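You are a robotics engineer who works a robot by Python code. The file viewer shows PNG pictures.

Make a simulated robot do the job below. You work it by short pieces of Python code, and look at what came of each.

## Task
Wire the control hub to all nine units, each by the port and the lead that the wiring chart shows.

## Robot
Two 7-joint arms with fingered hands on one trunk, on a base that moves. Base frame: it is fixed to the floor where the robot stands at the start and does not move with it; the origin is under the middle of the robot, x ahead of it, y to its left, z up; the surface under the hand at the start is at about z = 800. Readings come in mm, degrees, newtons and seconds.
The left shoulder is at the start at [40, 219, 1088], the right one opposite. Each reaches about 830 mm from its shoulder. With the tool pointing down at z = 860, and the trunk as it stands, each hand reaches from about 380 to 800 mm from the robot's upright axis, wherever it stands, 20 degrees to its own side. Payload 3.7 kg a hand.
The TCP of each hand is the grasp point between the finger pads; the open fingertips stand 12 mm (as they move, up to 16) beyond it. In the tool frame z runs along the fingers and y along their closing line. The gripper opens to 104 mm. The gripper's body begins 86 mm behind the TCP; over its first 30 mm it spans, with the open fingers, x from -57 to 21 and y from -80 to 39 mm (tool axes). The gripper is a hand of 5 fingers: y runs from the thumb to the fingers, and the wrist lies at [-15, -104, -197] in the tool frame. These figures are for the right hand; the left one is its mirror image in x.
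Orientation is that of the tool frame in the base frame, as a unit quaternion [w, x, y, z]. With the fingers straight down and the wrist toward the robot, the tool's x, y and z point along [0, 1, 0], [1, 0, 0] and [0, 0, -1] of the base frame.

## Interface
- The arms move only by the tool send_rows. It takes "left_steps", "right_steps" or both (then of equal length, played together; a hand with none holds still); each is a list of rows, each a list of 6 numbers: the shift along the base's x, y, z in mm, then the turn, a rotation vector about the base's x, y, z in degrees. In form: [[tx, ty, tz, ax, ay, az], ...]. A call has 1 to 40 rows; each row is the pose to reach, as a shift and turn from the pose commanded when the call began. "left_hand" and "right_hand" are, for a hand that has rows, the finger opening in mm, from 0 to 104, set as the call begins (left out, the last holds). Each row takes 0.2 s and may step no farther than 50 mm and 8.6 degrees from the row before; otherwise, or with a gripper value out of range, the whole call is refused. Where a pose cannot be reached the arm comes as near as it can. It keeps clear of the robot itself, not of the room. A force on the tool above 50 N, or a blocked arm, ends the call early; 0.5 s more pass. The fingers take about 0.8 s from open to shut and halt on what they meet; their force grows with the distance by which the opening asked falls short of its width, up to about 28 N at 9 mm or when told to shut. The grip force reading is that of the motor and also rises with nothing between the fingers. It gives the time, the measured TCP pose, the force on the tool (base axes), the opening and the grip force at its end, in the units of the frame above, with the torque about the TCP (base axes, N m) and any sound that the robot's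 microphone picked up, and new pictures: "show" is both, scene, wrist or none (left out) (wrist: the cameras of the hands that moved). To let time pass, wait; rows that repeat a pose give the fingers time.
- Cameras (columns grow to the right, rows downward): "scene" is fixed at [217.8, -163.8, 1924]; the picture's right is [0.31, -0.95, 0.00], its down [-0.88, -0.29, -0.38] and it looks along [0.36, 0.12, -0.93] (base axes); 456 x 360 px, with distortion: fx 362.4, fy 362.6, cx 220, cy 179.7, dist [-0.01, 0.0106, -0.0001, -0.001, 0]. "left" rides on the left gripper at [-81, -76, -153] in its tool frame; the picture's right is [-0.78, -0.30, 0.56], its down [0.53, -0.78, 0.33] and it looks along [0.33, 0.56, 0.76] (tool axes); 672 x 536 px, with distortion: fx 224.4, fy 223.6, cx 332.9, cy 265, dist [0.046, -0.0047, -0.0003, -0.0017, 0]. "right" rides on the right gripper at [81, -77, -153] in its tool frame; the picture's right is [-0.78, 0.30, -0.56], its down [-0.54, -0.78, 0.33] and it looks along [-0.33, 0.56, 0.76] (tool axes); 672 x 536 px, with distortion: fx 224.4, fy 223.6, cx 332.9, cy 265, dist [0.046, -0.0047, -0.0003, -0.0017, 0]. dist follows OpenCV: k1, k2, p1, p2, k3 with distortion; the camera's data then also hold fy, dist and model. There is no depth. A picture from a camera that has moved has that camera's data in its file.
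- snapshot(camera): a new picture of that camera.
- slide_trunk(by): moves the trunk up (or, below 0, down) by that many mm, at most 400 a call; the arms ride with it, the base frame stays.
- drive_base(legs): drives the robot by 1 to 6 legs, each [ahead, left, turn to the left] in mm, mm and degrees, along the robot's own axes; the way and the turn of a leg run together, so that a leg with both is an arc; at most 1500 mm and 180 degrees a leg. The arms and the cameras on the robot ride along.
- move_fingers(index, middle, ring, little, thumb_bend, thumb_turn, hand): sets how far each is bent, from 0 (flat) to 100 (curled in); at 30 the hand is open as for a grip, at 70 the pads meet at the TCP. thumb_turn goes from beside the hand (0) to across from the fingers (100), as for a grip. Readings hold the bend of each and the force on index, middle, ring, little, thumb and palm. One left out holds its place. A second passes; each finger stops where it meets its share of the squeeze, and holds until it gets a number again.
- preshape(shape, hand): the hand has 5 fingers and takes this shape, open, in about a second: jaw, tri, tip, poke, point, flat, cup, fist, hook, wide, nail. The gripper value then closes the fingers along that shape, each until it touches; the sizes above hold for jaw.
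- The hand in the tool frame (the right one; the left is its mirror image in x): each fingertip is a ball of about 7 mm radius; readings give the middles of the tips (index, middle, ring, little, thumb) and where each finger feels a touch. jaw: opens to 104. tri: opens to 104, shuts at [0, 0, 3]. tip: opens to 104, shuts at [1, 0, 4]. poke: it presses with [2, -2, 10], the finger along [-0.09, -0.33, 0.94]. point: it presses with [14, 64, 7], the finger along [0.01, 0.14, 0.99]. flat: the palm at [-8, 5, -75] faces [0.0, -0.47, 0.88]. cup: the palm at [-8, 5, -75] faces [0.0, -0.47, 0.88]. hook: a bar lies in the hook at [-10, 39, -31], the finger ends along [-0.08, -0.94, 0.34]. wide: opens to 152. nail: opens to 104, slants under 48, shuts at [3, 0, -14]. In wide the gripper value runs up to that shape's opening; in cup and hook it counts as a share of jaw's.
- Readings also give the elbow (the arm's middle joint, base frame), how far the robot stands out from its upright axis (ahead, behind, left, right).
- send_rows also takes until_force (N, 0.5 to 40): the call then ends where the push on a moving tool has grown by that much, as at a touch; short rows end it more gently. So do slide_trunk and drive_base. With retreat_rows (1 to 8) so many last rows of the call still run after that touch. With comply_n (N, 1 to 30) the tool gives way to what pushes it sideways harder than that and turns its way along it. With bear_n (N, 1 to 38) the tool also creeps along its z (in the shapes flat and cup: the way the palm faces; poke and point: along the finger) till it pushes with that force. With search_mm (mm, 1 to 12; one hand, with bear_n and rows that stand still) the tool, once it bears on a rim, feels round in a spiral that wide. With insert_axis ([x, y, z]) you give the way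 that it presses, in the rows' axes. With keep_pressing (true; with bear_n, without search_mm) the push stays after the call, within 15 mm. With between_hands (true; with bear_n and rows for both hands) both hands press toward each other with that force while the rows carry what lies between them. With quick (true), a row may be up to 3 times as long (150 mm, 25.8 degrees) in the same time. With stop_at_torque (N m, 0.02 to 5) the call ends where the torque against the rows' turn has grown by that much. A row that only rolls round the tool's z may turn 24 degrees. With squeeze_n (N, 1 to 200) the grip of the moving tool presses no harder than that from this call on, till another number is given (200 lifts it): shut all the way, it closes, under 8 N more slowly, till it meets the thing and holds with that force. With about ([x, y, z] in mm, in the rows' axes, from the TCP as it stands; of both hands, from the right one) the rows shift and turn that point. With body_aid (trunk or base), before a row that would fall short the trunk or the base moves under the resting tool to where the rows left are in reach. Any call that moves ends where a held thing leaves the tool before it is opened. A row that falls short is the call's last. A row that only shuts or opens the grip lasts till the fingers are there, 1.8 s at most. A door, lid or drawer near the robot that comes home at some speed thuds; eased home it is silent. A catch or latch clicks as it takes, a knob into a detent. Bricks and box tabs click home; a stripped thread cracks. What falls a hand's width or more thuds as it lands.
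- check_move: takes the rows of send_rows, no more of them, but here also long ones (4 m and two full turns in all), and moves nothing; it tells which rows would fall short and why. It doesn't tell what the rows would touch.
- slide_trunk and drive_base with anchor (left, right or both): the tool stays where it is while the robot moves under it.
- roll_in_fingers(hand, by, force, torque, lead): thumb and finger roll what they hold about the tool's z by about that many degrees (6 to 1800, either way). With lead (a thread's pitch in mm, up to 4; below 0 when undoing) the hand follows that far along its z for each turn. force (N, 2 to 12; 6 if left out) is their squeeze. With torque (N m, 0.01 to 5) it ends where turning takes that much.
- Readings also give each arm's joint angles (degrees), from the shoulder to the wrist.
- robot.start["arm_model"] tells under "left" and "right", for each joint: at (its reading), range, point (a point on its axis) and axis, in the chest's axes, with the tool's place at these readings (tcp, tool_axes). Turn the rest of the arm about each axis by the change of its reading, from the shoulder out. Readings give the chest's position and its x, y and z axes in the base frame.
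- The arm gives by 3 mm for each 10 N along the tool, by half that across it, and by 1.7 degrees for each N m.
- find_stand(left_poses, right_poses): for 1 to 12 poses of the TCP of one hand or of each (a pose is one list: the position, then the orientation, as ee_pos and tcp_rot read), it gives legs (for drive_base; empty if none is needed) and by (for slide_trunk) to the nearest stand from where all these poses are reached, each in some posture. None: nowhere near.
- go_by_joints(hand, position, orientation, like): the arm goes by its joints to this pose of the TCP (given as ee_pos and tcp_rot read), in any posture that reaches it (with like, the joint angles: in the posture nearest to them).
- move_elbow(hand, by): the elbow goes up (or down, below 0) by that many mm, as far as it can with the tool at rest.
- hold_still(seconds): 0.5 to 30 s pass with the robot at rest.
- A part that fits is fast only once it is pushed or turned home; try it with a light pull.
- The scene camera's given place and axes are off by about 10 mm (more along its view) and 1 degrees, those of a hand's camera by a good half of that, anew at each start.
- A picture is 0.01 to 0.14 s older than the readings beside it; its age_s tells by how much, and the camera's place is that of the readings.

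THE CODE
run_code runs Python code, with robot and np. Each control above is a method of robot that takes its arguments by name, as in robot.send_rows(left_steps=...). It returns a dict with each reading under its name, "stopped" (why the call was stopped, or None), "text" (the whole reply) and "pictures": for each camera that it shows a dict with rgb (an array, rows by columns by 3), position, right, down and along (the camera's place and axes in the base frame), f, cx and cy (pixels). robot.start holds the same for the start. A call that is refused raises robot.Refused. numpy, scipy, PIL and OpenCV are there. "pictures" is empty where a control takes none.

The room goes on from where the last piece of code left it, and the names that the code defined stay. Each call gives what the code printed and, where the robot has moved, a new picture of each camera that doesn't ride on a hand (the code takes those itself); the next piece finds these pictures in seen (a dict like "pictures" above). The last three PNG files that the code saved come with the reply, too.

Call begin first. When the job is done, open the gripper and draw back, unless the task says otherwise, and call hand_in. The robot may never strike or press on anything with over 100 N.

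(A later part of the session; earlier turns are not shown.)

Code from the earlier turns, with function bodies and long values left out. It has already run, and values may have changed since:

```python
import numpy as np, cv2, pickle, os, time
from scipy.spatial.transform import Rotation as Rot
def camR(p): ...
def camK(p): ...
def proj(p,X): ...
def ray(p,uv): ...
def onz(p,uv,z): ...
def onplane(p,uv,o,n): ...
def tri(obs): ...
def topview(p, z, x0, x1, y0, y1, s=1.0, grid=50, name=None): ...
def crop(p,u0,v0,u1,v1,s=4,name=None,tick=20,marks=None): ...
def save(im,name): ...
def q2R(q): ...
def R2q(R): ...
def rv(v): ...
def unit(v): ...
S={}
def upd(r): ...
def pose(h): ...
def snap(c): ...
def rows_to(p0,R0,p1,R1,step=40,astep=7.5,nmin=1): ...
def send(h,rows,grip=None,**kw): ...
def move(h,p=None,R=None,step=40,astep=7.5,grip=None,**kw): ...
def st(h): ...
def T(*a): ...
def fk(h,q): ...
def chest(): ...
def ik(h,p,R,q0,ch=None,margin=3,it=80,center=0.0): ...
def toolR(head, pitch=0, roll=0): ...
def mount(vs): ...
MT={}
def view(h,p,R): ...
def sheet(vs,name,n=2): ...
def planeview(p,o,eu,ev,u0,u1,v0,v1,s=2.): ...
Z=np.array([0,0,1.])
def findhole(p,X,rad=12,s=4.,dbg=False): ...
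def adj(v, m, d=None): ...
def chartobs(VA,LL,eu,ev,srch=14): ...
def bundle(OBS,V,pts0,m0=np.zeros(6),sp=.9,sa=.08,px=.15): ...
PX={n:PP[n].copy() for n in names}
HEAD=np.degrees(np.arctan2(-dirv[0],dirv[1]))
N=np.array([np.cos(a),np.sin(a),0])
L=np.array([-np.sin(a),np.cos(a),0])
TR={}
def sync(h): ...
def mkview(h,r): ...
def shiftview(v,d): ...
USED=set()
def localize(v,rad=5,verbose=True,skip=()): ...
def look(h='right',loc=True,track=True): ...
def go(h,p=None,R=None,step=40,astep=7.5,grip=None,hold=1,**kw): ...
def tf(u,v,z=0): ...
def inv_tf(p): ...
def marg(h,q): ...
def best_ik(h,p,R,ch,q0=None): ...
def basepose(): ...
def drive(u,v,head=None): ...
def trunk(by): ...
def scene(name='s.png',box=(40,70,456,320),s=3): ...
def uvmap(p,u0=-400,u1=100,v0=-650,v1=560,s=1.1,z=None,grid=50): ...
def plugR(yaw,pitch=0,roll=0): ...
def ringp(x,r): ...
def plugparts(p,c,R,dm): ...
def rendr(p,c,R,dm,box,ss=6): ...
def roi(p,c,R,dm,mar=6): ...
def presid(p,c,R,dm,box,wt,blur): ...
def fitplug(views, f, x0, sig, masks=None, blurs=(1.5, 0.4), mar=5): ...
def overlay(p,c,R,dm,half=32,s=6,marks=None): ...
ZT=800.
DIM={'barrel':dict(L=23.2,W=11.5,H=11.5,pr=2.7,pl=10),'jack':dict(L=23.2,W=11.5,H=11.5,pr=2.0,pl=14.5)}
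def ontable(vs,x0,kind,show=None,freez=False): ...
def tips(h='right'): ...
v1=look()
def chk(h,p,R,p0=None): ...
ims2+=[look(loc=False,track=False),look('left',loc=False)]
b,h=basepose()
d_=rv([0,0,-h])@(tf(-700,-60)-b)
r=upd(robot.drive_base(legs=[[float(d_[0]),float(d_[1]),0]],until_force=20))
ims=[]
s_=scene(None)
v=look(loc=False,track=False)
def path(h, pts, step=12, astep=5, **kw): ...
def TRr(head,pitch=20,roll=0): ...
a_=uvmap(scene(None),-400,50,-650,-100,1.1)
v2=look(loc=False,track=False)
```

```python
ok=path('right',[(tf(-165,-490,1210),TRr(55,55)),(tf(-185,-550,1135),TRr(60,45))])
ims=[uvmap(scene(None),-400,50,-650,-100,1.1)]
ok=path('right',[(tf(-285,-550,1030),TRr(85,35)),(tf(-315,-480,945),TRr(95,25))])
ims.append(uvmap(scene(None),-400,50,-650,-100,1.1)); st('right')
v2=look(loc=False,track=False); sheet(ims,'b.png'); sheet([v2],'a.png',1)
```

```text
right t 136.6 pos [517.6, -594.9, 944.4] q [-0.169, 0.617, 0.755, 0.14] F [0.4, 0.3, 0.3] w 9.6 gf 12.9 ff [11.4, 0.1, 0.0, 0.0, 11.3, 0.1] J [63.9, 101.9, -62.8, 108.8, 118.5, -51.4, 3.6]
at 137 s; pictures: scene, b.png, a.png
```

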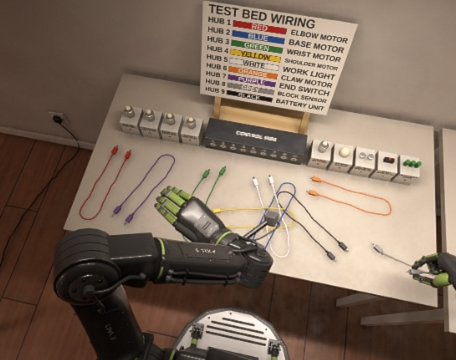

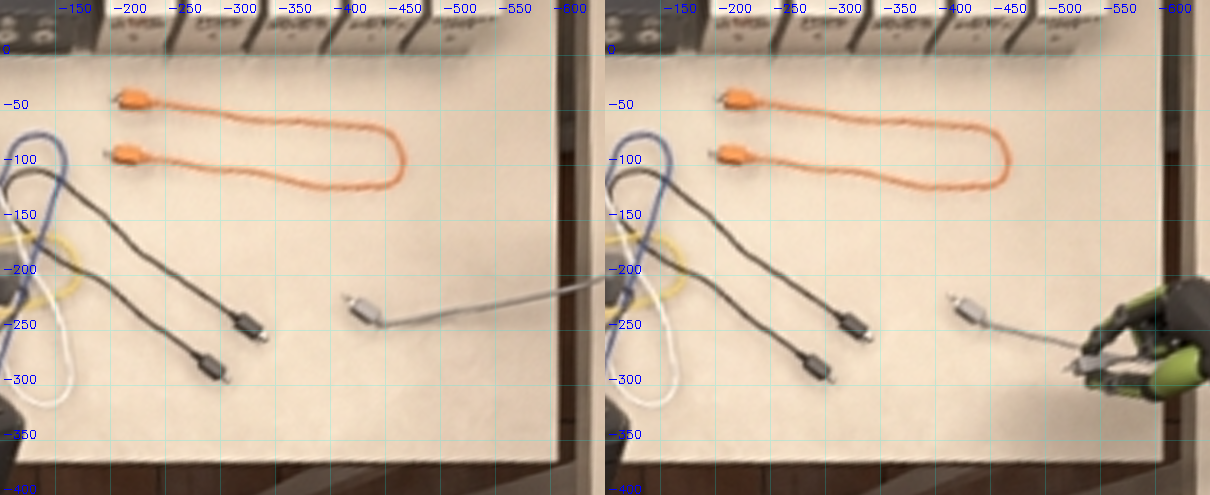

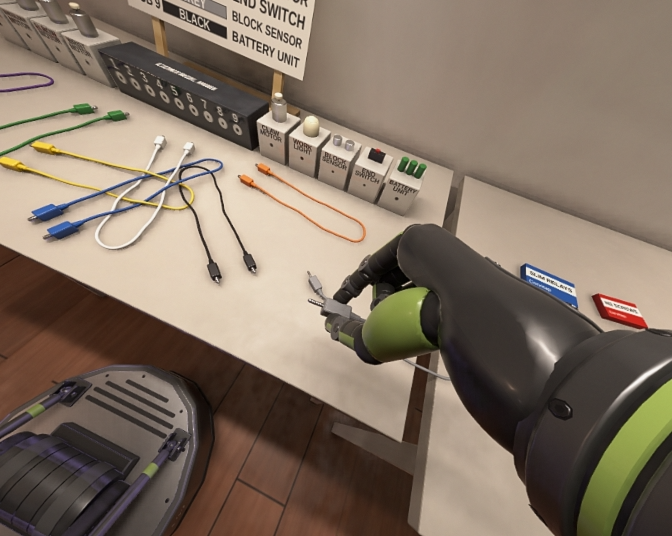

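```python
ok=path('right',[(tf(-325,-400,880),TRr(95,20)),(tf(-330,-345,830),TRr(92,20))],step=10)
v2=look(); st('right')
save(uvmap(scene(None),-450,50,-750,-100,1.3),'b.png'); sheet([v2],'a.png',1)
```

```text
localize 10 d [ 1.39  0.37 -1.08 -0.04  0.01  0.04] res 0.03 0.12
right t 141.1 pos [485.4, -464.5, 829.2] q [-0.133, 0.642, 0.746, 0.115] F [0.2, 0.5, -0.2] w 8.0 gf 12.3 ff [11.0, 0.1, 0.0, 0.0, 11.0, 0.1] J [55.8, 91.6, -74.6, 133.1, 59.1, -37.0, 58.9]
at 141 s; pictures: scene, b.png, a.png
```

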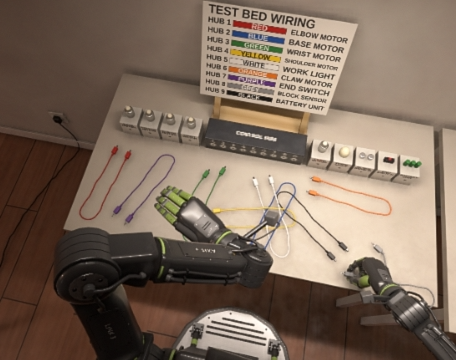

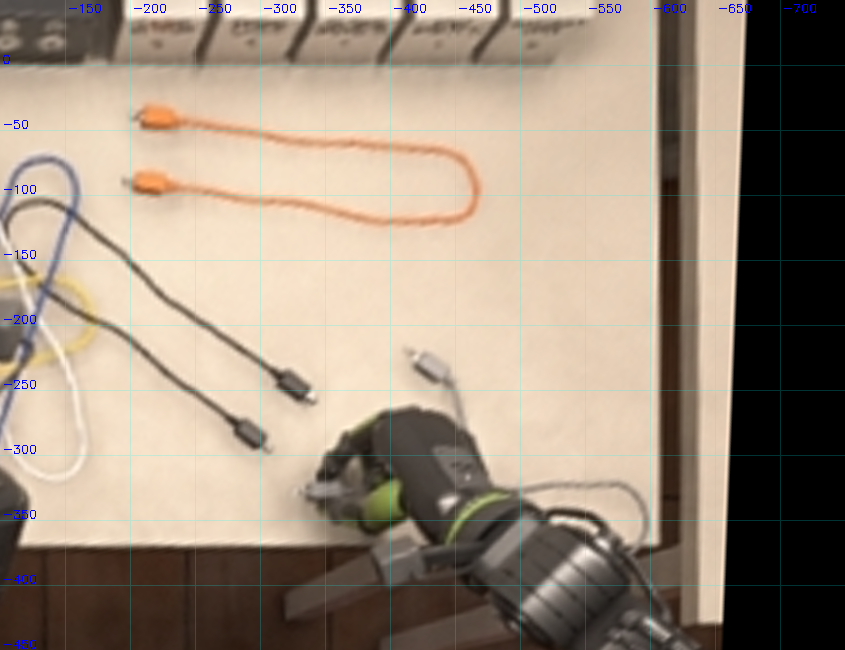

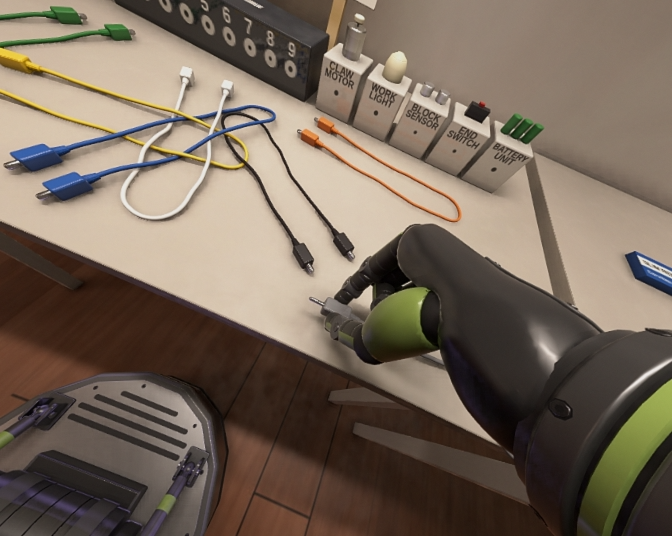

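```python
def handcrop(v,s=5): return crop(v,290,265,380,350,s,tick=10)
ims=[handcrop(v1),handcrop(v2)]
go('right',tf(-322,-348,815.5),None,step=6)
r=send('right',[[0,0,-i,0,0,0] for i in range(1,7)],until_force=2.0); st('right'); v3=look(); ims.append(handcrop(v3))
r=send('right',[[0]*6]*3,24); 
go('right',TR['right'][0]+Z*30,None,step=10)
go('right',tf(-300,-480,1000),TRr(80,20)); v3=look()
sheet(ims,'c.png',3)
sheet([uvmap(scene(None),-450,50,-750,-100,1.0),uvmap(v3,-450,50,-750,-100,1.0)],'b.png')
```

```text
stopped: stopped in row 5 (right hand): the force on the tool changed by as much as was asked; the commanded pose now lies on the row's line, as far along as the tool got
right t 143.9 pos [495.8, -465.3, 812.2] q [-0.133, 0.642, 0.746, 0.115] F [0.1, 0.3, 0.8] w 7.9 gf 14.9 ff [14.3, 0.0, 0.0, 0.0, 14.6, 0.0] J [54.2, 89.0, -75.6, 129.8, 56.6, -35.3, 59.2]
  localize 9 d [ 0.9  -0.24  0.37 -0.02 -0.02  0.  ] res 0.04 0.12
  localize 5 d [-0.38 -0.19  0.62 -0.05 -0.01  0.04] res 0.05 0.11
at 148 s; pictures: scene, c.png, b.png
```

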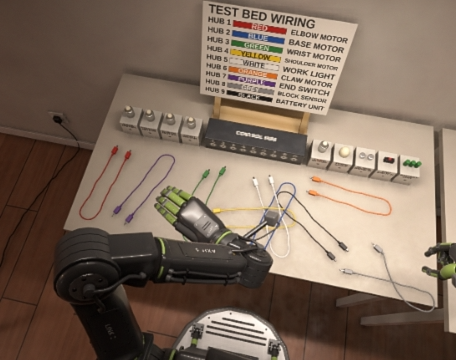

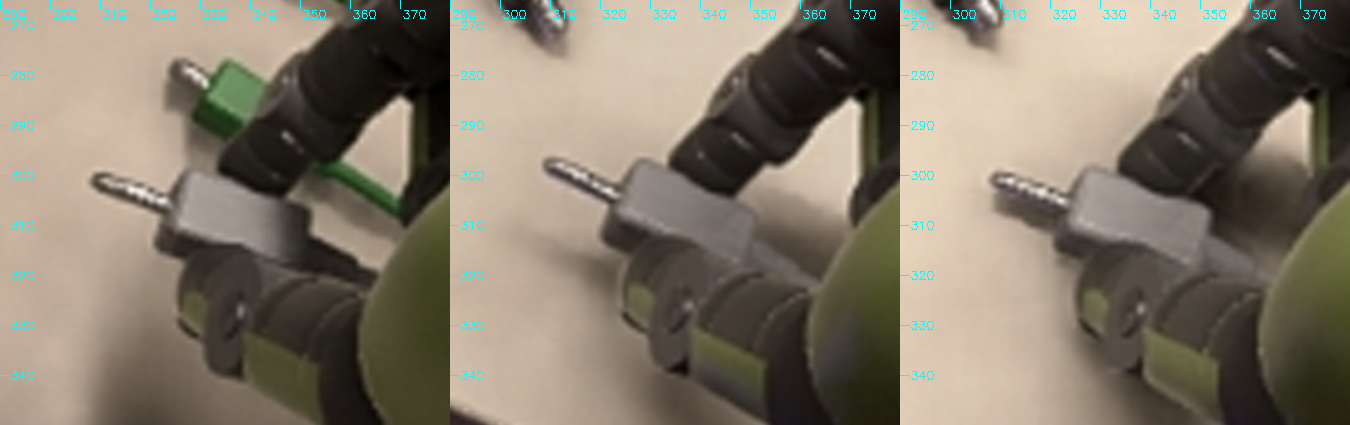

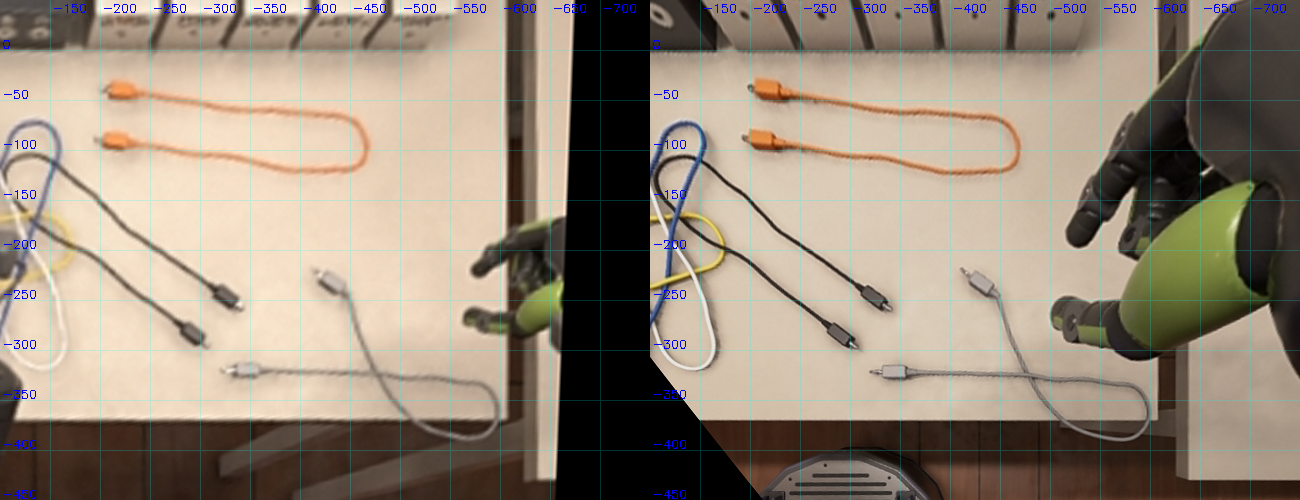

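```python
b,h=basepose(); Rb=rv([0,0,h]); cp_,cR_=chest()
for q in [[-25,8,0,55,0,0,0],[-30,10,0,70,0,-30,0],[-35,8,0,80,60,0,0],[10,30,0,100,0,-30,0],[-20,12,0,100,0,-60,0],[-20,12,0,100,60,-60,60]]:
    p,R,pts,_=fk('left',q); print(q,'tcp',(p+[0,0,cp_[2]]).round(),'z',R[:,2],'elbow',(pts[3]+[0,0,cp_[2]]).round(),'wrist',(pts[5]+[0,0,cp_[2]]).round(),'cam',(p+R@MT['left']+[0,0,cp_[2]]).round())
st('left'); print(Rb.T@(np.array(S['left_elbow'])-b))
```

```text
[-25, 8, 0, 55, 0, 0, 0] tcp [134. 296. 325.] z [-0.12  0.13 -0.98] elbow [-76. 263. 796.] wrist [ 54. 289. 534.] cam [ 71. 197. 475.]
[-30, 10, 0, 70, 0, -30, 0] tcp [ 78. 313. 350.] z [-0.44  0.17 -0.88] elbow [-100.  274.  808.] wrist [ 74. 295. 573.] cam [ 71. 207. 507.]
[-35, 8, 0, 80, 60, 0, 0] tcp [219. 242. 437.] z [ 0.31 -0.46 -0.83] elbow [-125.  263.  820.] wrist [ 69. 273. 599.] cam [158. 211. 615.]
[10, 30, 0, 100, 0, -30, 0] tcp [599. 403. 834.] z [ 0.66  0.42 -0.62] elbow [106. 378. 822.] wrist [389. 362. 900.] cam [447. 289. 841.]
[-20, 12, 0, 100, 0, -60, 0] tcp [279. 304. 501.] z [-0.28  0.21 -0.94] elbow [-49. 285. 790.] wrist [236. 279. 720.] cam [243. 192. 652.]
[-20, 12, 0, 100, 60, -60, 60] tcp [317. 106. 603.] z [ 0.07 -0.98 -0.19] elbow [-49. 285. 790.] wrist [236. 279. 720.] cam [337. 238. 739.]
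left t 148.4 pos [438.1, 3.3, 1119.5] q [0.061, 0.195, 0.933, 0.296] F [-1.3, -0.8, -0.5] w 103.7 gf 0.0 ff [0.0, 0.0, 0.0, 0.0, 0.0, 0.0] J [152.1, 14.6, -120.6, 124.0, 96.0, -115.4, 138.9]
[ 196.6   278.88 1358.6 ]
at 148 s; pictures: none, as the robot has not moved
```

```python
WPL=[[100,55,-70,105,70,-70,80],[30,70,-25,70,30,-30,30],[-25,50,0,70,20,0,0],[-35,13,0,80,20,0,0]]
qa=np.array(S['left_joint angles'])
for qb in WPL:
    qb=np.array(qb,float)
    for t in [.25,.5,.75,1]:
        p,R,pts,_=fk('left',qa+(qb-qa)*t); zc=np.array([0,0,cp_[2]])
        print((p+zc).round(),(pts[3]+zc).round(),(pts[5]+zc).round(),(p+R@MT['left']+zc).round())
    qa=qb; print()
```

```text
[ 416.  137. 1083.] [ 236.  335. 1309.] [ 293.   53. 1249.] [ 386.    4. 1215.]
[ 455.  102. 1083.] [ 259.  384. 1248.] [ 331.  100. 1269.] [ 406.   22. 1248.]
[ 506.  116. 1104.] [ 257.  429. 1185.] [ 372.  174. 1274.] [ 433.   83. 1277.]
[ 560.  188. 1125.] [ 231.  468. 1130.] [ 400.  267. 1260.] [ 456.  175. 1284.]

[ 622.  283. 1079.] [ 217.  482. 1076.] [ 443.  341. 1200.] [ 504.  253. 1225.]
[ 648.  409. 1008.] [ 189.  494. 1034.] [ 458.  424. 1126.] [ 528.  340. 1139.]
[626. 548. 932.] [ 151.  505. 1007.] [ 442.  508. 1052.] [ 520.  432. 1039.]
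[561. 683. 875.] [112. 514. 997.] [397. 587. 992.] [476. 528. 944.]

[540. 656. 779.] [ 96. 504. 960.] [376. 575. 908.] [441. 509. 849.]
[491. 635. 689.] [ 65. 492. 928.] [332. 566. 830.] [383. 496. 761.]
[419. 621. 612.] [ 22. 478. 905.] [266. 559. 763.] [304. 489. 686.]
[325. 614. 553.] [-29. 462. 895.] [182. 553. 713.] [207. 486. 630.]

[290. 537. 498.] [-55. 426. 866.] [151. 496. 668.] [178. 418. 596.]
[257. 456. 459.] [-79. 385. 844.] [121. 435. 636.] [153. 348. 576.]
[228. 375. 436.] [-102.  339.  830.] [ 94. 371. 615.] [132. 278. 568.]
[206. 296. 426.] [-122.  291.  824.] [ 72. 306. 605.] [117. 212. 571.]
at 148 s; pictures: none, as the robot has not moved
```

```python
WPL=[[100,55,-70,105,70,-70,80],[60,100,-55,80,50,-40,40],[10,105,-25,50,30,-20,10],[-30,80,0,55,20,0,0],[-40,45,0,65,20,0,0],[-35,13,0,80,20,0,0]]
qa=np.array(S['left_joint angles'])
for qb in WPL:
    qb=np.array(qb,float)
    for t in [.5,1]:
        p,R,pts,_=fk('left',qa+(qb-qa)*t); zc=np.array([0,0,cp_[2]])
        print((p+zc).round(),(pts[3]+zc).round(),(pts[5]+zc).round(),(p+R@MT['left']+zc).round())
    qa=qb; print()
print(b, 'lamp rel',Rb.T@(np.array([-220,1020,0])-b))
```

```text
[ 455.  102. 1083.] [ 259.  384. 1248.] [ 331.  100. 1269.] [ 406.   22. 1248.]
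[ 560.  188. 1125.] [ 231.  468. 1130.] [ 400.  267. 1260.] [ 456.  175. 1284.]

[ 579.  486. 1040.] [ 124.  525. 1083.] [ 400.  476. 1173.] [ 483.  405. 1183.]
[ 417.  777. 1034.] [  10.  535. 1118.] [ 280.  645. 1151.] [ 378.  609. 1115.]

[ 350.  888. 1062.] [  19.  532. 1144.] [ 255.  706. 1150.] [ 335.  699. 1075.]
[ 305.  957. 1123.] [  43.  528. 1165.] [ 238.  748. 1165.] [ 281.  776. 1068.]

[370. 909. 933.] [  59.  536. 1095.] [ 264.  732. 1019.] [288. 739. 912.]
[327. 856. 763.] [  28.  532. 1031.] [210. 713. 890.] [215. 703. 780.]

[224. 753. 585.] [-29. 501. 957.] [127. 646. 756.] [129. 603. 654.]
[121. 609. 463.] [-90. 444. 904.] [ 42. 544. 662.] [ 48. 475. 576.]

[149. 447. 419.] [-114.  373.  856.] [ 46. 425. 616.] [ 71. 338. 553.]
[206. 296. 426.] [-122.  291.  824.] [ 72. 306. 605.] [117. 212. 571.]

[  81.8 -234.3    0. ] lamp rel [-151.16 1281.21    0.  ]
at 148 s; pictures: none, as the robot has not moved
```

```python
def goq(h,q):
    cp_,cR_=chest(); p,R,_,_=fk(h,q)
    r=upd(robot.go_by_joints(hand=h,position=list(map(float,cp_+cR_@p)),orientation=R2q(cR_@R),like=list(map(float,q))))
    sync(h); print(r['stopped'],S[h+'_joint angles'],S[h+'_force']); return r
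for q in WPL:
    r=goq('left',q)
    if r['stopped']: break
print(S['stands out'])
```

```text
None [97.8, 54.2, -66.1, 105.2, 69.2, -72.3, 79.4] [0.8, -0.5, 0.1]
None [60.4, 100.2, -56.2, 80.5, 49.6, -39.4, 41.1] [-0.3, -0.3, -0.4]
None [12.8, 104.6, -25.5, 50.4, 30.8, -20.4, 7.2] [0.1, 0.2, 0.6]
None [-31.3, 80.1, 1.2, 54.9, 12.0, 0.6, 8.2] [0.0, 0.3, -0.3]
None [-40.5, 44.8, 0.6, 65.3, 11.7, 0.4, 8.1] [-0.9, 0.0, 0.9]
None [-35.2, 12.7, 0.3, 80.3, 11.4, -0.2, 8.1] [0.0, -0.2, 0.2]
[449.0, 388.0, 363.0, 599.0]
at 163 s; pictures: scene
```

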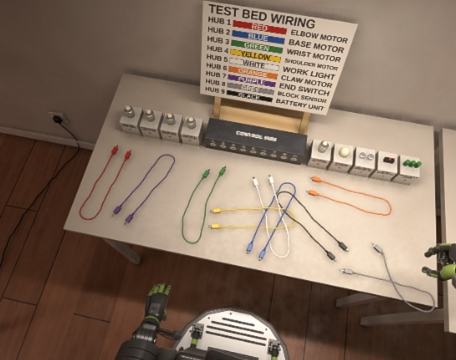

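```python
h9=r'''
H_='right'
TIPC=np.array([0.5,-0.5,3.8]); ZG=809.0
def rel(x,y,z):
    b,h=basepose(); return b+rv([0,0,h])@np.array([x,y,z],float)
def fingermask(v,idx=True):
    m=np.zeros(v['rgb'].shape[:2],np.uint8); ti,tt=tips()
    P=lambda t: proj(v,v['tp']+v['tR']@t)
    a=P(tt); b=P(ti)
    cv2.circle(m,tuple(np.round(a+[-1.3,1]).astype(int)),10,1,-1)
    cv2.fillConvexPoly(m,np.round(a+np.array([[0,-6],[30,-4],[30,30],[0,20]])).astype(np.int32),1)
    cv2.circle(m,(400,325),40,1,-1)
    if idx:
        cv2.circle(m,tuple(np.round(b).astype(int)),9,1,-1)
        cv2.line(m,tuple(np.round(b).astype(int)),tuple(np.round(b+[30,-35]).astype(int)),1,20)
    return m.astype(np.float32)
def hover(x0,kind,vs=(),pitch=20,h=45,opening=26):
    # x0: x,y,yaw (base frame)
    R=toolR(x0[2],pitch); d=plugR(x0[2])[:,0]
    go(H_,np.array([x0[0],x0[1],ZG+h])-d*12,R,grip=opening,step=30,hold=2)
    v=look(); x,ims=ontable(list(vs)+[v],x0,kind)
    return x,ims,v
def straddle(x,kind,pitch=20,back=1.5,opening=26,dz=4):
    R=toolR(x[2],pitch); d=plugR(x[2])[:,0]
    g=np.array([x[0],x[1],ZG])-d*back
    go(H_,g+Z*20-R@TIPC,R,grip=opening,step=15,hold=0)
    go(H_,g+Z*dz-R@TIPC,R,step=6,hold=2)
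    v=look(); e=g+Z*dz-(v['tp']+v['tR']@TIPC); print('  straddle err',e,'ff',S['right_finger forces'])
    im=overlay(v,np.array([x[0],x[1],x[3]]),plugR(x[2]),DIM[kind],half=28,marks=[proj(v,v['tp']+v['tR']@t) for t in tips()])
    return g,R,im
GR={}
def close(x,g,R,kind,touch=True):
    go(H_,g+Z*3-R@TIPC,R,step=3,hold=0)
    if touch:
        r=send(H_,[[0,0,-i*.8,0,0,0] for i in range(1,13)],until_force=2.0)
        v=look(); zt=(v['tp']+v['tR']@TIPC)[2]; print('  touch z',round(zt,1),'ff',S['right_finger forces'])
        if zt>812: print('  TOO HIGH'); return None
        send(H_,[[0,0,.5,0,0,0]])
    send(H_,[[0]*6]*4,0)
    v=look(); dm=DIM[kind]
    f=lambda y,p:(np.array([y[0],y[1],ZT+6]),plugR(y[2]),dm)
    y,e=fitplug([v],f,x[:3],[2,2,5],masks=[fingermask(v)])
    c,Rp,_=f(y,v)
    GR.update(c=v['tR'].T@(c-v['tp']),R=v['tR'].T@Rp,kind=kind,v0=v)
    GR['c0'],GR['R0']=GR['c'].copy(),GR['R'].copy()
    print('  closed w',S['right_width'],'ff',S['right_finger forces'],'plug',y,'in tool',GR['c'],GR['R'][:,0],'err',round(e,1),'tips',tips(),S.get('right_touch'))
    return overlay(v,c,Rp,dm,half=28)
def inhand(v,sig=(0.7,.7,.7,8,10,4),update=True):
    dm=DIM[GR['kind']]; ti,tt=tips(); piv=np.array([(ti[0]+tt[0])/2,GR['c0'][1],(ti[2]+tt[2])/2])
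    def ft(y):
        Rd=GR['R0']@plugR(y[3],y[4],y[5])@GR['R0'].T
        return piv+Rd@(GR['c0']-piv)+GR['R0']@y[:3],Rd@GR['R0']
    def f(y,p):
        c,R=ft(y); return p['tp']+p['tR']@c,p['tR']@R,dm
    y,e=fitplug([v],f,np.zeros(6),sig,masks=[fingermask(v)],blurs=(2,1,.3))
    c,R=ft(y)
    if update: GR['c'],GR['R']=c,R
    print('  inhand',y,'err',round(e,1),'ff',S['right_finger forces'])
    return overlay(v,*f(y,v),half=28)
def pintool():
    dm=DIM[GR['kind']]; return GR['c']+GR['R'][:,0]*(dm['L']/2+dm['pl'])
def alignR():
    # tool orientation that makes the plug point along N, with the least roll of the plug
    return plugR(HEAD)@GR['R'].T
'''
open('h9.py','w').write(h9); exec(h9)
go('right',rel(500,-300,980),TRr(50,20))
drive(-660,380)
go('right',[620,-30,900],toolR(45,15)); va=look()
x,ims,v=hover([689.4,-4.8,-12.5],'barrel',[va])
g,R,im=straddle(x,'barrel'); st('right')
sheet(ims+[im],'a.png',4)
```

```text
base [-656.74  380.06] 6.3
  localize 11 d [ 1.42 -1.7   0.09  0.07 -0.01  0.03] res 0.06 0.11
  localize: too few []
  plug [688.75  -4.63 -12.44 806.35] err 6.1
  localize: too few []
  straddle err [-0.54 -0.48  1.16] ff [0.0, 0.0, 0.0, 0.1, 0.1, 0.1]
right t 173.7 pos [688.4, -4.4, 816.4] q [0.017, 0.98, -0.107, 0.169] F [0.1, 0.6, -0.8] w 27.3 gf 0.1 ff [0.0, 0.0, 0.0, 0.1, 0.1, 0.1] J [77.9, 29.5, -87.5, 75.1, 48.5, -110.1, 156.8]
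at 174 s; pictures: scene, a.png
```

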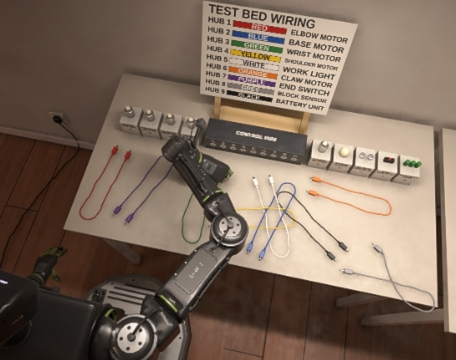

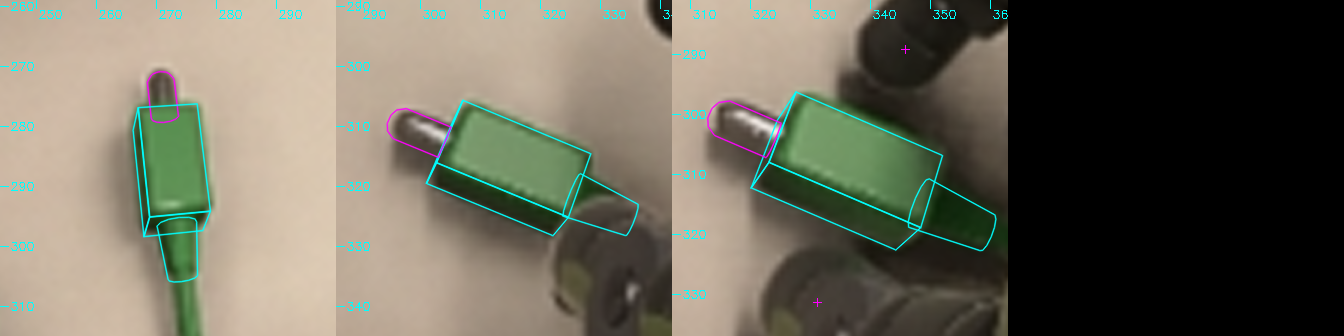

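```python
im0=close(x,g,R,'barrel')
def front(port,gap,dv=0,dz=0,step=15,hold=2):
    Rt=alignR(); go(H_,PX[port]-N*gap+L*dv+Z*dz-Rt@pintool(),Rt,step=step,astep=5,hold=hold)
go('right',TR['right'][0]+Z*20,None,step=7,hold=0)
front('h3',70)
v=look(); im1=inhand(v); print('pin',inv_tf(v['tp']+v['tR']@pintool())-inv_tf(PX['h3'])); st('right')
sheet([im0,im1],'a.png',4); sheet([v],'b.png',1)
```

```text
stopped: stopped in row 7 (right hand): the force on the tool changed by as much as was asked; the commanded pose now lies on the row's line, as far along as the tool got
  localize: too few []
  touch z 808.5 ff [0.1, 0.1, 0.0, 0.1, 0.0, 0.1]
  localize: too few []
  closed w 7.2 ff [26.1, 0.0, 0.0, 0.0, 26.1, 0.1] plug [689.5   -2.97  -6.87] in tool [ 0.71 -2.4   7.29] [ 0.93 -0.1   0.34] err 9.3 tips (array([1.2, 8. , 4.2]), array([ -0.1, -12.9,   2. ])) [[0.9, 3.9, 3.1], None, None, None, [0.0, -8.4, 2.1]]
  localize 5 d [ 1.02  0.32 -0.22  0.04 -0.    0.02] res 0.11 0.17
  inhand [-0.07 -0.27 -0.06 -4.98 -9.06  1.14] err 9.3 ff [26.2, 0.0, 0.0, 0.0, 26.1, 0.1]
pin [-70.78  -1.16  -3.34]
right t 180.7 pos [674.1, -27.9, 844.3] q [0.0, 0.985, 0.007, 0.175] F [1.1, 0.1, -0.3] w 7.2 gf 28.1 ff [26.2, 0.0, 0.0, 0.0, 26.1, 0.1] J [79.8, 40.6, -87.3, 91.1, 45.8, -107.1, 148.3]
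at 181 s; pictures: scene, a.png, b.png
```

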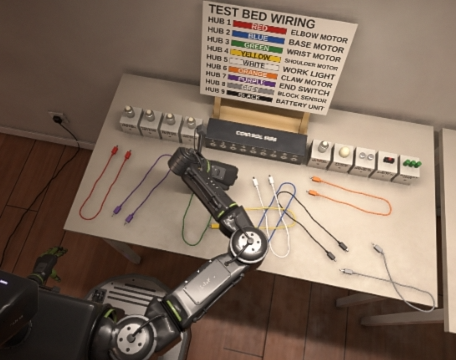

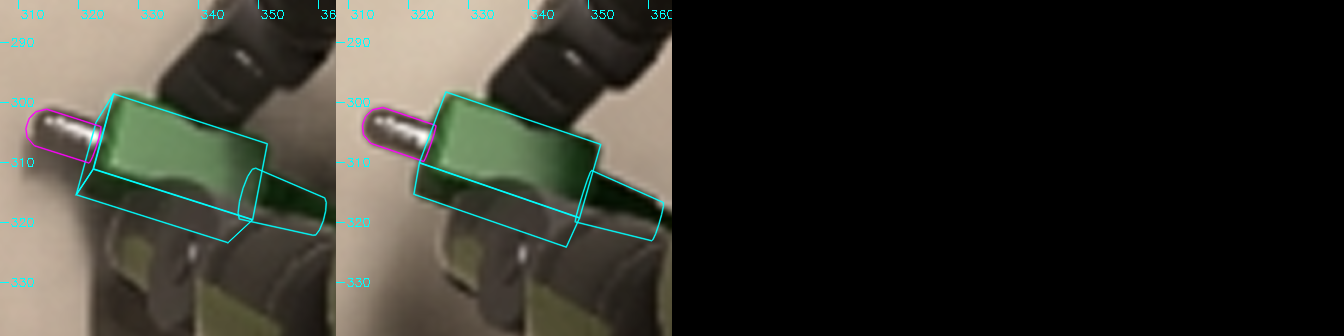

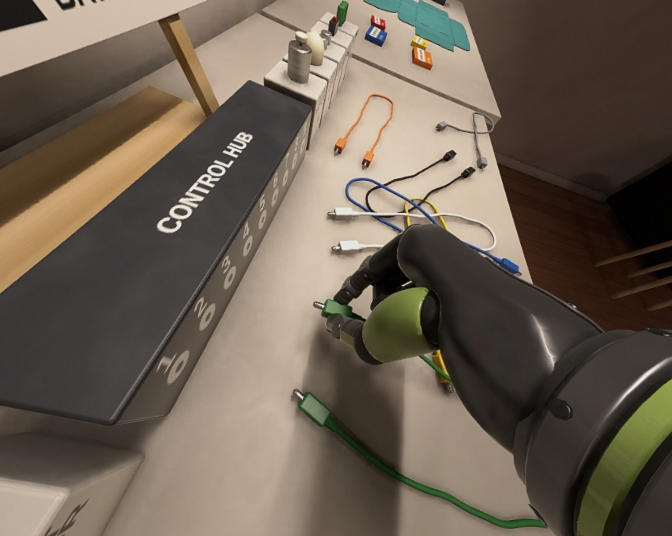

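```python
h10=r'''
def fitfree(v,free,sig,base='0'):
    # params: dx,dy,dz (plug axes), yaw,pitch,roll about the pinch point; only the listed ones vary
    dm=DIM[GR['kind']]; c0,R0=GR['c'+base],GR['R'+base]; piv=GR['piv']
    def ft(x):
        y=np.zeros(6); y[free]=x
        Rd=R0@plugR(y[3],y[4],y[5])@R0.T
        return piv+Rd@(c0-piv)+R0@y[:3],Rd@R0
    def f(x,p):
        c,R=ft(x); return p['tp']+p['tR']@c,p['tR']@R,dm
    x,e=fitplug([v],f,np.zeros(len(free)),sig,masks=[fingermask(v)],blurs=(1.5,.3))
    return x,e,ft(x),overlay(v,*f(x,v),half=28)
def baseline(v):
    ti,tt=tips(); GR['piv']=np.array([(ti[0]+tt[0])/2,GR['c0'][1],(ti[2]+tt[2])/2])
    x,e,(c,R),im=fitfree(v,[0,1,3],[2,2,6]); GR['c0'],GR['R0']=c,R; GR['c'],GR['R']=c,R; GR['vb']=v
    n=unit(ti-tt); print('  baseline',x,round(e,1),'c',c,'axis',R[:,0],'off-normal deg',np.degrees(n@R[:,0]).round(1),np.degrees(n@R[:,2]).round(1))
    return im
def inhand(v):
    x,e,(c,R),im=fitfree(v,[4],[10]); GR['c'],GR['R']=c,R
    x2,e2,_,_=fitfree(v,[0,1,3,4],[2,2,6,10])
    print('  inhand pitch',x,round(e,1),'| free',x2,round(e2,1),'ff',S['right_finger forces'][0])
    return im
def pinerr(v,port): return inv_tf(v['tp']+v['tR']@pintool())-inv_tf(PX[port])
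'''
open('h10.py','w').write(h10); exec(h10)
im0=baseline(v)
front('h3',30); v2=look(); im1=inhand(v2); print(pinerr(v2,'h3'))
front('h3',6,step=8); v3=look(); print(pinerr(v3,'h3')); st('right')
im2=overlay(v3,v3['tp']+v3['tR']@GR['c'],v3['tR']@GR['R'],DIM['barrel'],half=28,marks=[proj(v3,PX['h3'])])
sheet([im0,im1,im2],'a.png',4); sheet([v3],'b.png',1)
```

```text
baseline [-0.64 -0.19 -1.11] 9.4 c [ 0.12 -2.12  7.08] axis [ 0.94 -0.08  0.35] off-normal deg 1.0 -4.3
  localize: too few []
  inhand pitch [0.] 12.0 | free [  1.08  -0.52  -6.4  -14.14] 11.3 ff 26.3
[-30.04  -1.75   1.17]
  localize: too few []
[-6.39 -0.2  -1.33]
right t 183.4 pos [738.3, -22.0, 842.4] q [-0.003, 0.984, 0.016, 0.176] F [1.1, -0.3, -0.1] w 6.6 gf 27.8 ff [25.7, 0.0, 0.0, 0.1, 25.8, 0.0] J [81.3, 32.1, -87.8, 71.8, 44.5, -98.9, 139.2]
at 184 s; pictures: scene, a.png, b.png
```

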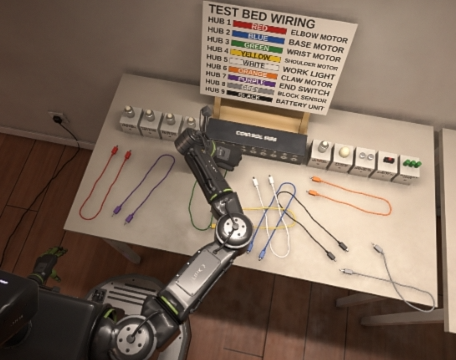

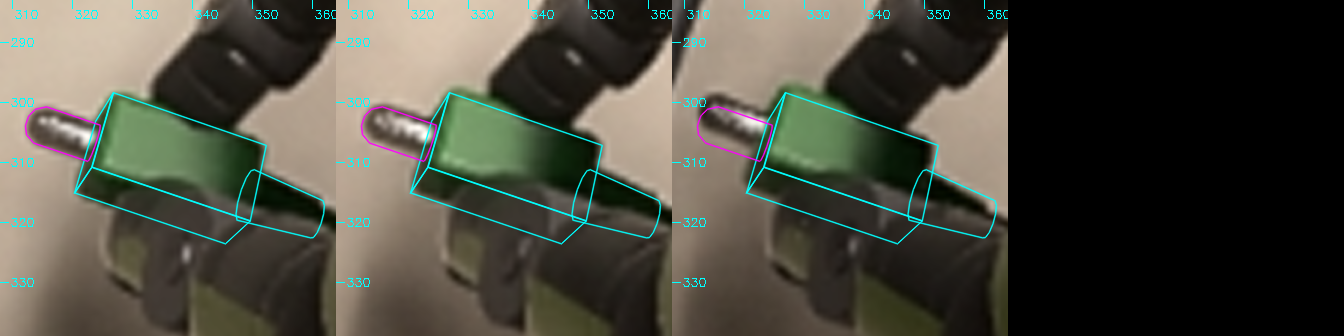

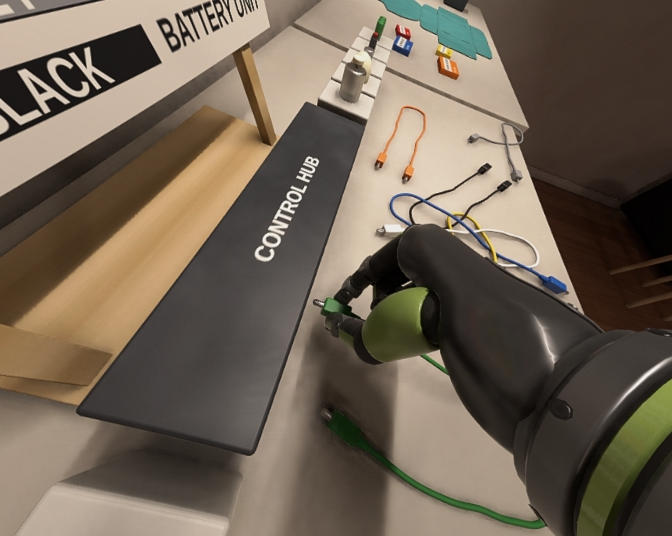

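```python
print(tips(),S['right_touch'],S['right_bend'])
ims=[]
for i in range(3):
    upd(robot.hold_still(seconds=1.5)); vv=look(loc=False,track=False); print(tips(),S['right_touch'],S['right_width'],S['right_finger forces'])
    ims.append(overlay(vv,vv['tp']+vv['tR']@GR['c'],vv['tR']@GR['R'],DIM['barrel'],half=28))
sheet([im2]+ims,'a.png',4)
```

```text
(array([1.4, 8.8, 4. ]), array([  1.1, -12.1,   1.9])) [[1.0, 5.0, 4.1], None, None, None, [1.3, -7.8, 2.5]] [68.0, 100.0, 100.0, 100.0, 65.0, 100.0]
(array([1.4, 8.8, 4. ]), array([  1.1, -12.1,   1.9])) [[1.6, 5.8, 3.9], None, None, None, [1.6, -8.1, 1.8]] 6.6 [25.8, 0.1, 0.0, 0.1, 25.7, 0.0]
(array([1.4, 8.8, 4. ]), array([  1.1, -12.1,   1.9])) [[1.6, 5.3, 4.0], None, None, None, [0.9, -8.5, 2.1]] 6.6 [25.9, 0.1, 0.0, 0.0, 25.9, 0.0]
(array([1.4, 8.8, 4. ]), array([  1.1, -12.1,   1.9])) [[1.6, 5.1, 3.9], None, None, None, [0.5, -8.5, 2.0]] 6.6 [25.8, 0.0, 0.1, 0.1, 25.8, 0.0]
at 188 s; pictures: scene, a.png
```

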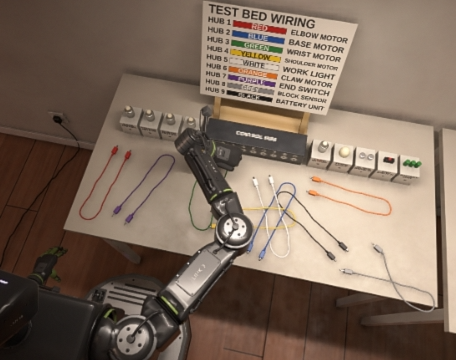

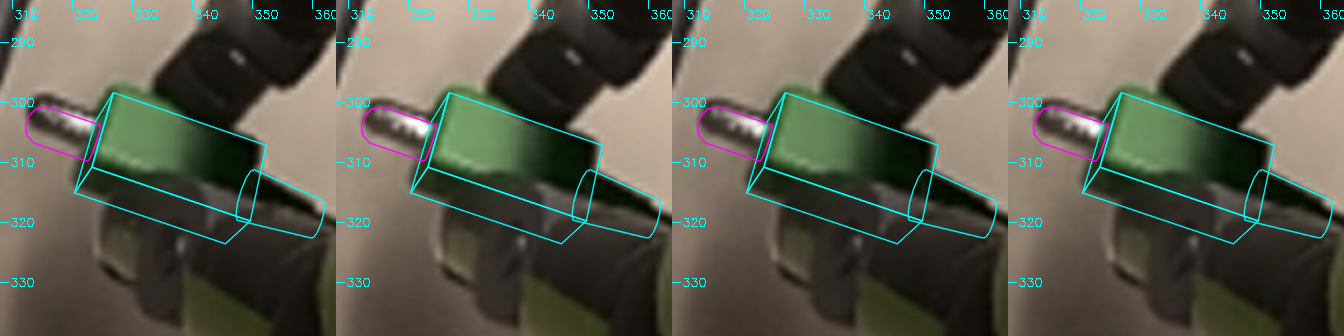

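```python
def refit(v):
    x,e,(c,R),im=fitfree(v,[0,1,3],[1.5,1.5,4]); GR['c'],GR['R']=c,R; print('  refit',x,round(e,1)); return im
im0=refit(vv); print(pinerr(vv,'h3'))
TR['right']=((vv['tp']+v3['tp'])/2,vv['tR'])
front('h3',3,dv=0.4,dz=-0.3,step=3)
def pinnow(port):
    p,R=pose('right'); return inv_tf(p+R@pintool())-inv_tf(PX[port])
def FT(key='right_force'): F=np.array(S[key]); return np.array([F@N,F@L,F[2]])
def extra(r): return [l for l in r['text'].split('\n') if not l.startswith(('left','right','time','trunk','robot x','stands','chest'))]
print(pinnow('h3'))
r=send('right',[np.r_[N*i*1.0,0,0,0] for i in range(1,15)],until_force=4)
v4=look(loc=False); print(pinnow('h3'),pinerr(v4,'h3'),FT(),extra(r)); st('right')
sheet([im0,overlay(v4,v4['tp']+v4['tR']@GR['c'],v4['tR']@GR['R'],DIM['barrel'],half=28)],'a.png',4)
```

```text
refit [ 0.77 -0.53 -2.57] 11.7
[-5.71 -1.95 -1.42]
[-1.81  1.44 -0.54]
  stopped: stopped in row 11 (right hand): the force on the tool changed by as much as was asked; the commanded pose now lies on the row's line, as far along as the tool got
[ 5.29  0.07 -0.64] [ 3.02 -1.11 -0.57] [-2.35 -0.33  0.1 ] ["stopped in row 11 (right hand): the force on the tool changed by as much as was asked; the commanded pose now lies on the row's line, as far along as the tool got"]
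right t 191.8 pos [747.9, -19.8, 842.0] q [-0.007, 0.984, 0.039, 0.175] F [-2.3, -0.6, 0.1] w 6.6 gf 28.0 ff [26.8, 0.0, 0.1, 0.1, 25.1, 0.0] J [81.3, 31.7, -87.7, 70.1, 43.9, -96.6, 136.2]
at 192 s; pictures: scene, a.png
```

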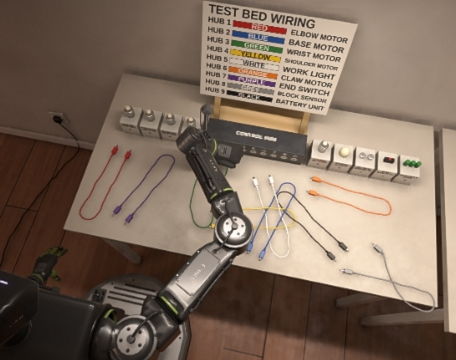

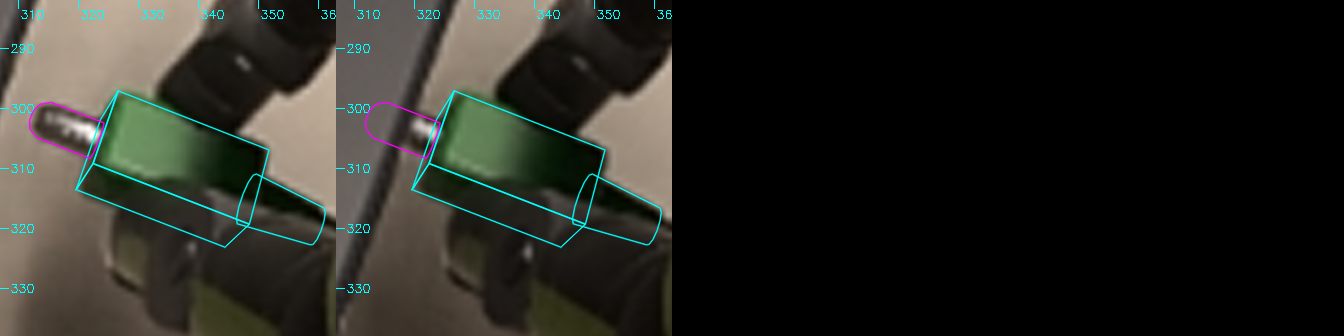

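```python
for i in range(10):
    r=send('right',[np.r_[N*1.0,0,0,0]]*3)
    vv=look(loc=False); F=FT('right_mean force')
    print(i,pinerr(vv,'h3'),F,S['right_torque'],S['right_finger forces'][0],S['right_finger forces'][4],tips()[0],extra(r))
    if F[0]<-12: break
sheet([overlay(vv,vv['tp']+vv['tR']@GR['c'],vv['tR']@GR['R'],DIM['barrel'],half=28)],'a.png',4)
```

```text
0 [ 3.22 -1.25 -0.51] [-2.87 -1.41 -0.18] [0.02, 0.03, -0.03] 26.8 25.3 [1.4 8.8 4. ] []
1 [ 4.49  0.48 -1.03] [-4.75 -1.47 -0.04] [-0.02, 0.06, -0.02] 27.0 25.2 [1.4 8.8 4. ] []
2 [ 4.89 -0.26 -1.73] [-6.07 -1.72  0.85] [-0.03, 0.04, -0.03] 27.0 25.4 [1.4 8.8 4. ] []
3 [ 4.89 -0.28 -1.72] [-6.71 -1.49  0.55] [-0.02, 0.0, -0.06] 27.1 25.4 [1.4 8.8 4. ] []
4 [ 4.64 -0.02 -1.77] [-7.08 -2.05  0.16] [0.0, 0.03, -0.02] 27.1 25.6 [1.4 8.8 4. ] []
5 [ 5.76 -1.18 -0.18] [-8.06 -1.97  0.45] [0.01, 0.02, -0.04] 27.4 25.2 [1.4 8.8 4. ] []
6 [ 6.34  0.21 -0.61] [-8.79 -2.17  0.92] [-0.03, 0.04, -0.08] 27.5 25.0 [1.4 8.8 4. ] []
7 [ 7.04 -1.24  0.34] [-9.6  -2.85  0.96] [-0.02, 0.04, -0.07] 27.6 25.0 [1.4 8.8 4. ] []
8 [10.27  0.58 -0.12] [-7.94 -2.48  0.64] [-0.01, 0.03, -0.04] 27.7 25.1 [1.4 8.8 4. ] ['heard: snap']
9 [10.84  0.61 -0.32] [-8.43 -2.42  0.43] [-0.03, 0.02, -0.05] 27.5 25.2 [1.4 8.8 4. ] []
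at 199 s; pictures: scene, a.png
```

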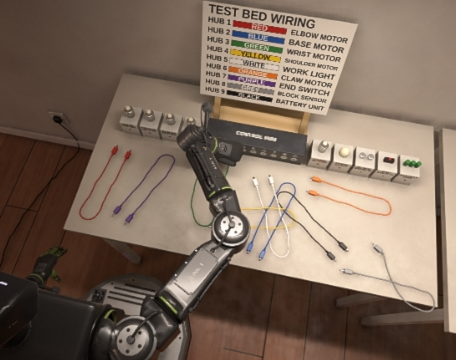

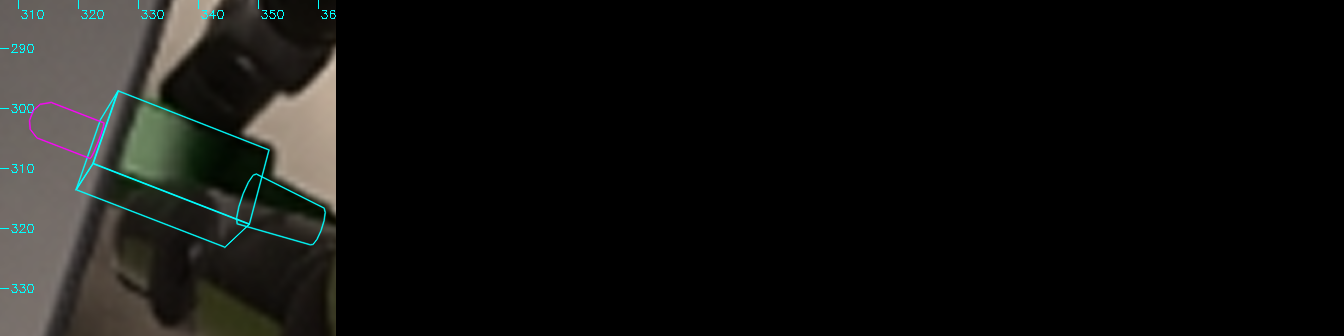

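```python
for d_ in [1,1,1,-3,-3,-2,-1,-1,-1,-1,-1,-1]:
    r=send('right',[np.r_[N*d_,0,0,0]]*3)
    vv=look(loc=False); F=FT('right_mean force')
    print(d_,pinerr(vv,'h3'),F,extra(r))
    if F[0]>1.8: break
```

```text
1 [10.91 -0.48  0.28] [-8.6  -1.55  0.69] []
1 [10.21  0.24 -2.12] [-10.69  -1.88   0.82] []
1 [10.29  0.48 -2.11] [-11.16  -3.1   -0.48] []
-3 [10.71  0.19 -1.41] [-8.82 -2.9  -0.49] []
-3 [ 9.4  -0.   -0.98] [-3.89 -3.17 -1.59] []
-2 [ 8.54 -0.17 -1.15] [-0.74 -2.78 -1.69] []
-1 [ 8.28 -0.04 -1.12] [ 1.05 -2.07 -2.59] []
-1 [ 8.77  1.93 -1.18] [ 3.87 -2.86 -1.83] []
at 205 s; pictures: scene
```

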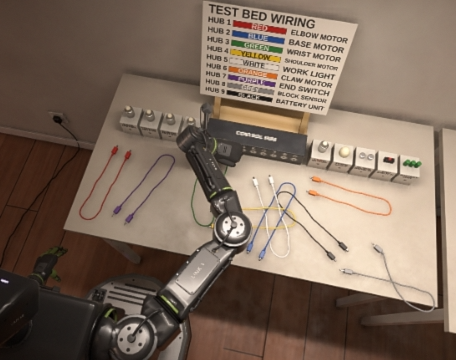

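```python
r=send('right',[np.r_[N*2-L*1-Z*.6,0,0,0]]*3); print(FT('right_mean force'))
r=send('right',[[0]*6]*3,20); print(FT('right_mean force'),S['right_width'],S['right_finger forces'],extra(r))
USED.add('h3')
look(loc=False)
go('right',TR['right'][0]+Z*25-N*6,None,step=6,hold=0)
go('right',tf(-110,40,880),TRr(40,20)); va=look()
def plugged(v,port,kind,half=28,s=6):
    dm=DIM[kind]; return overlay(v,PX[port]-N*(dm['L']/2+.3),plugR(HEAD),dm,half=half,s=s)
go('right',tf(-90,0,880),TRr(80,10)); vb=look()
sheet([plugged(va,'h3','barrel'),plugged(vb,'h3','barrel')],'a.png',4); sheet([va,vb],'b.png')
```

```text
[ 0.37 -1.55 -0.62]
[ 0.15 -0.48  0.13] 19.3 [0.1, 0.0, 0.1, 0.0, 0.1, 0.0] []
  localize 11 d [ 0.46 -1.08 -0.6   0.03  0.   -0.09] res 0.08 0.19
  localize 6 d [-0.4  -1.05 -0.32 -0.01  0.01  0.09] res 0.07 0.22
at 214 s; pictures: scene, a.png, b.png
```

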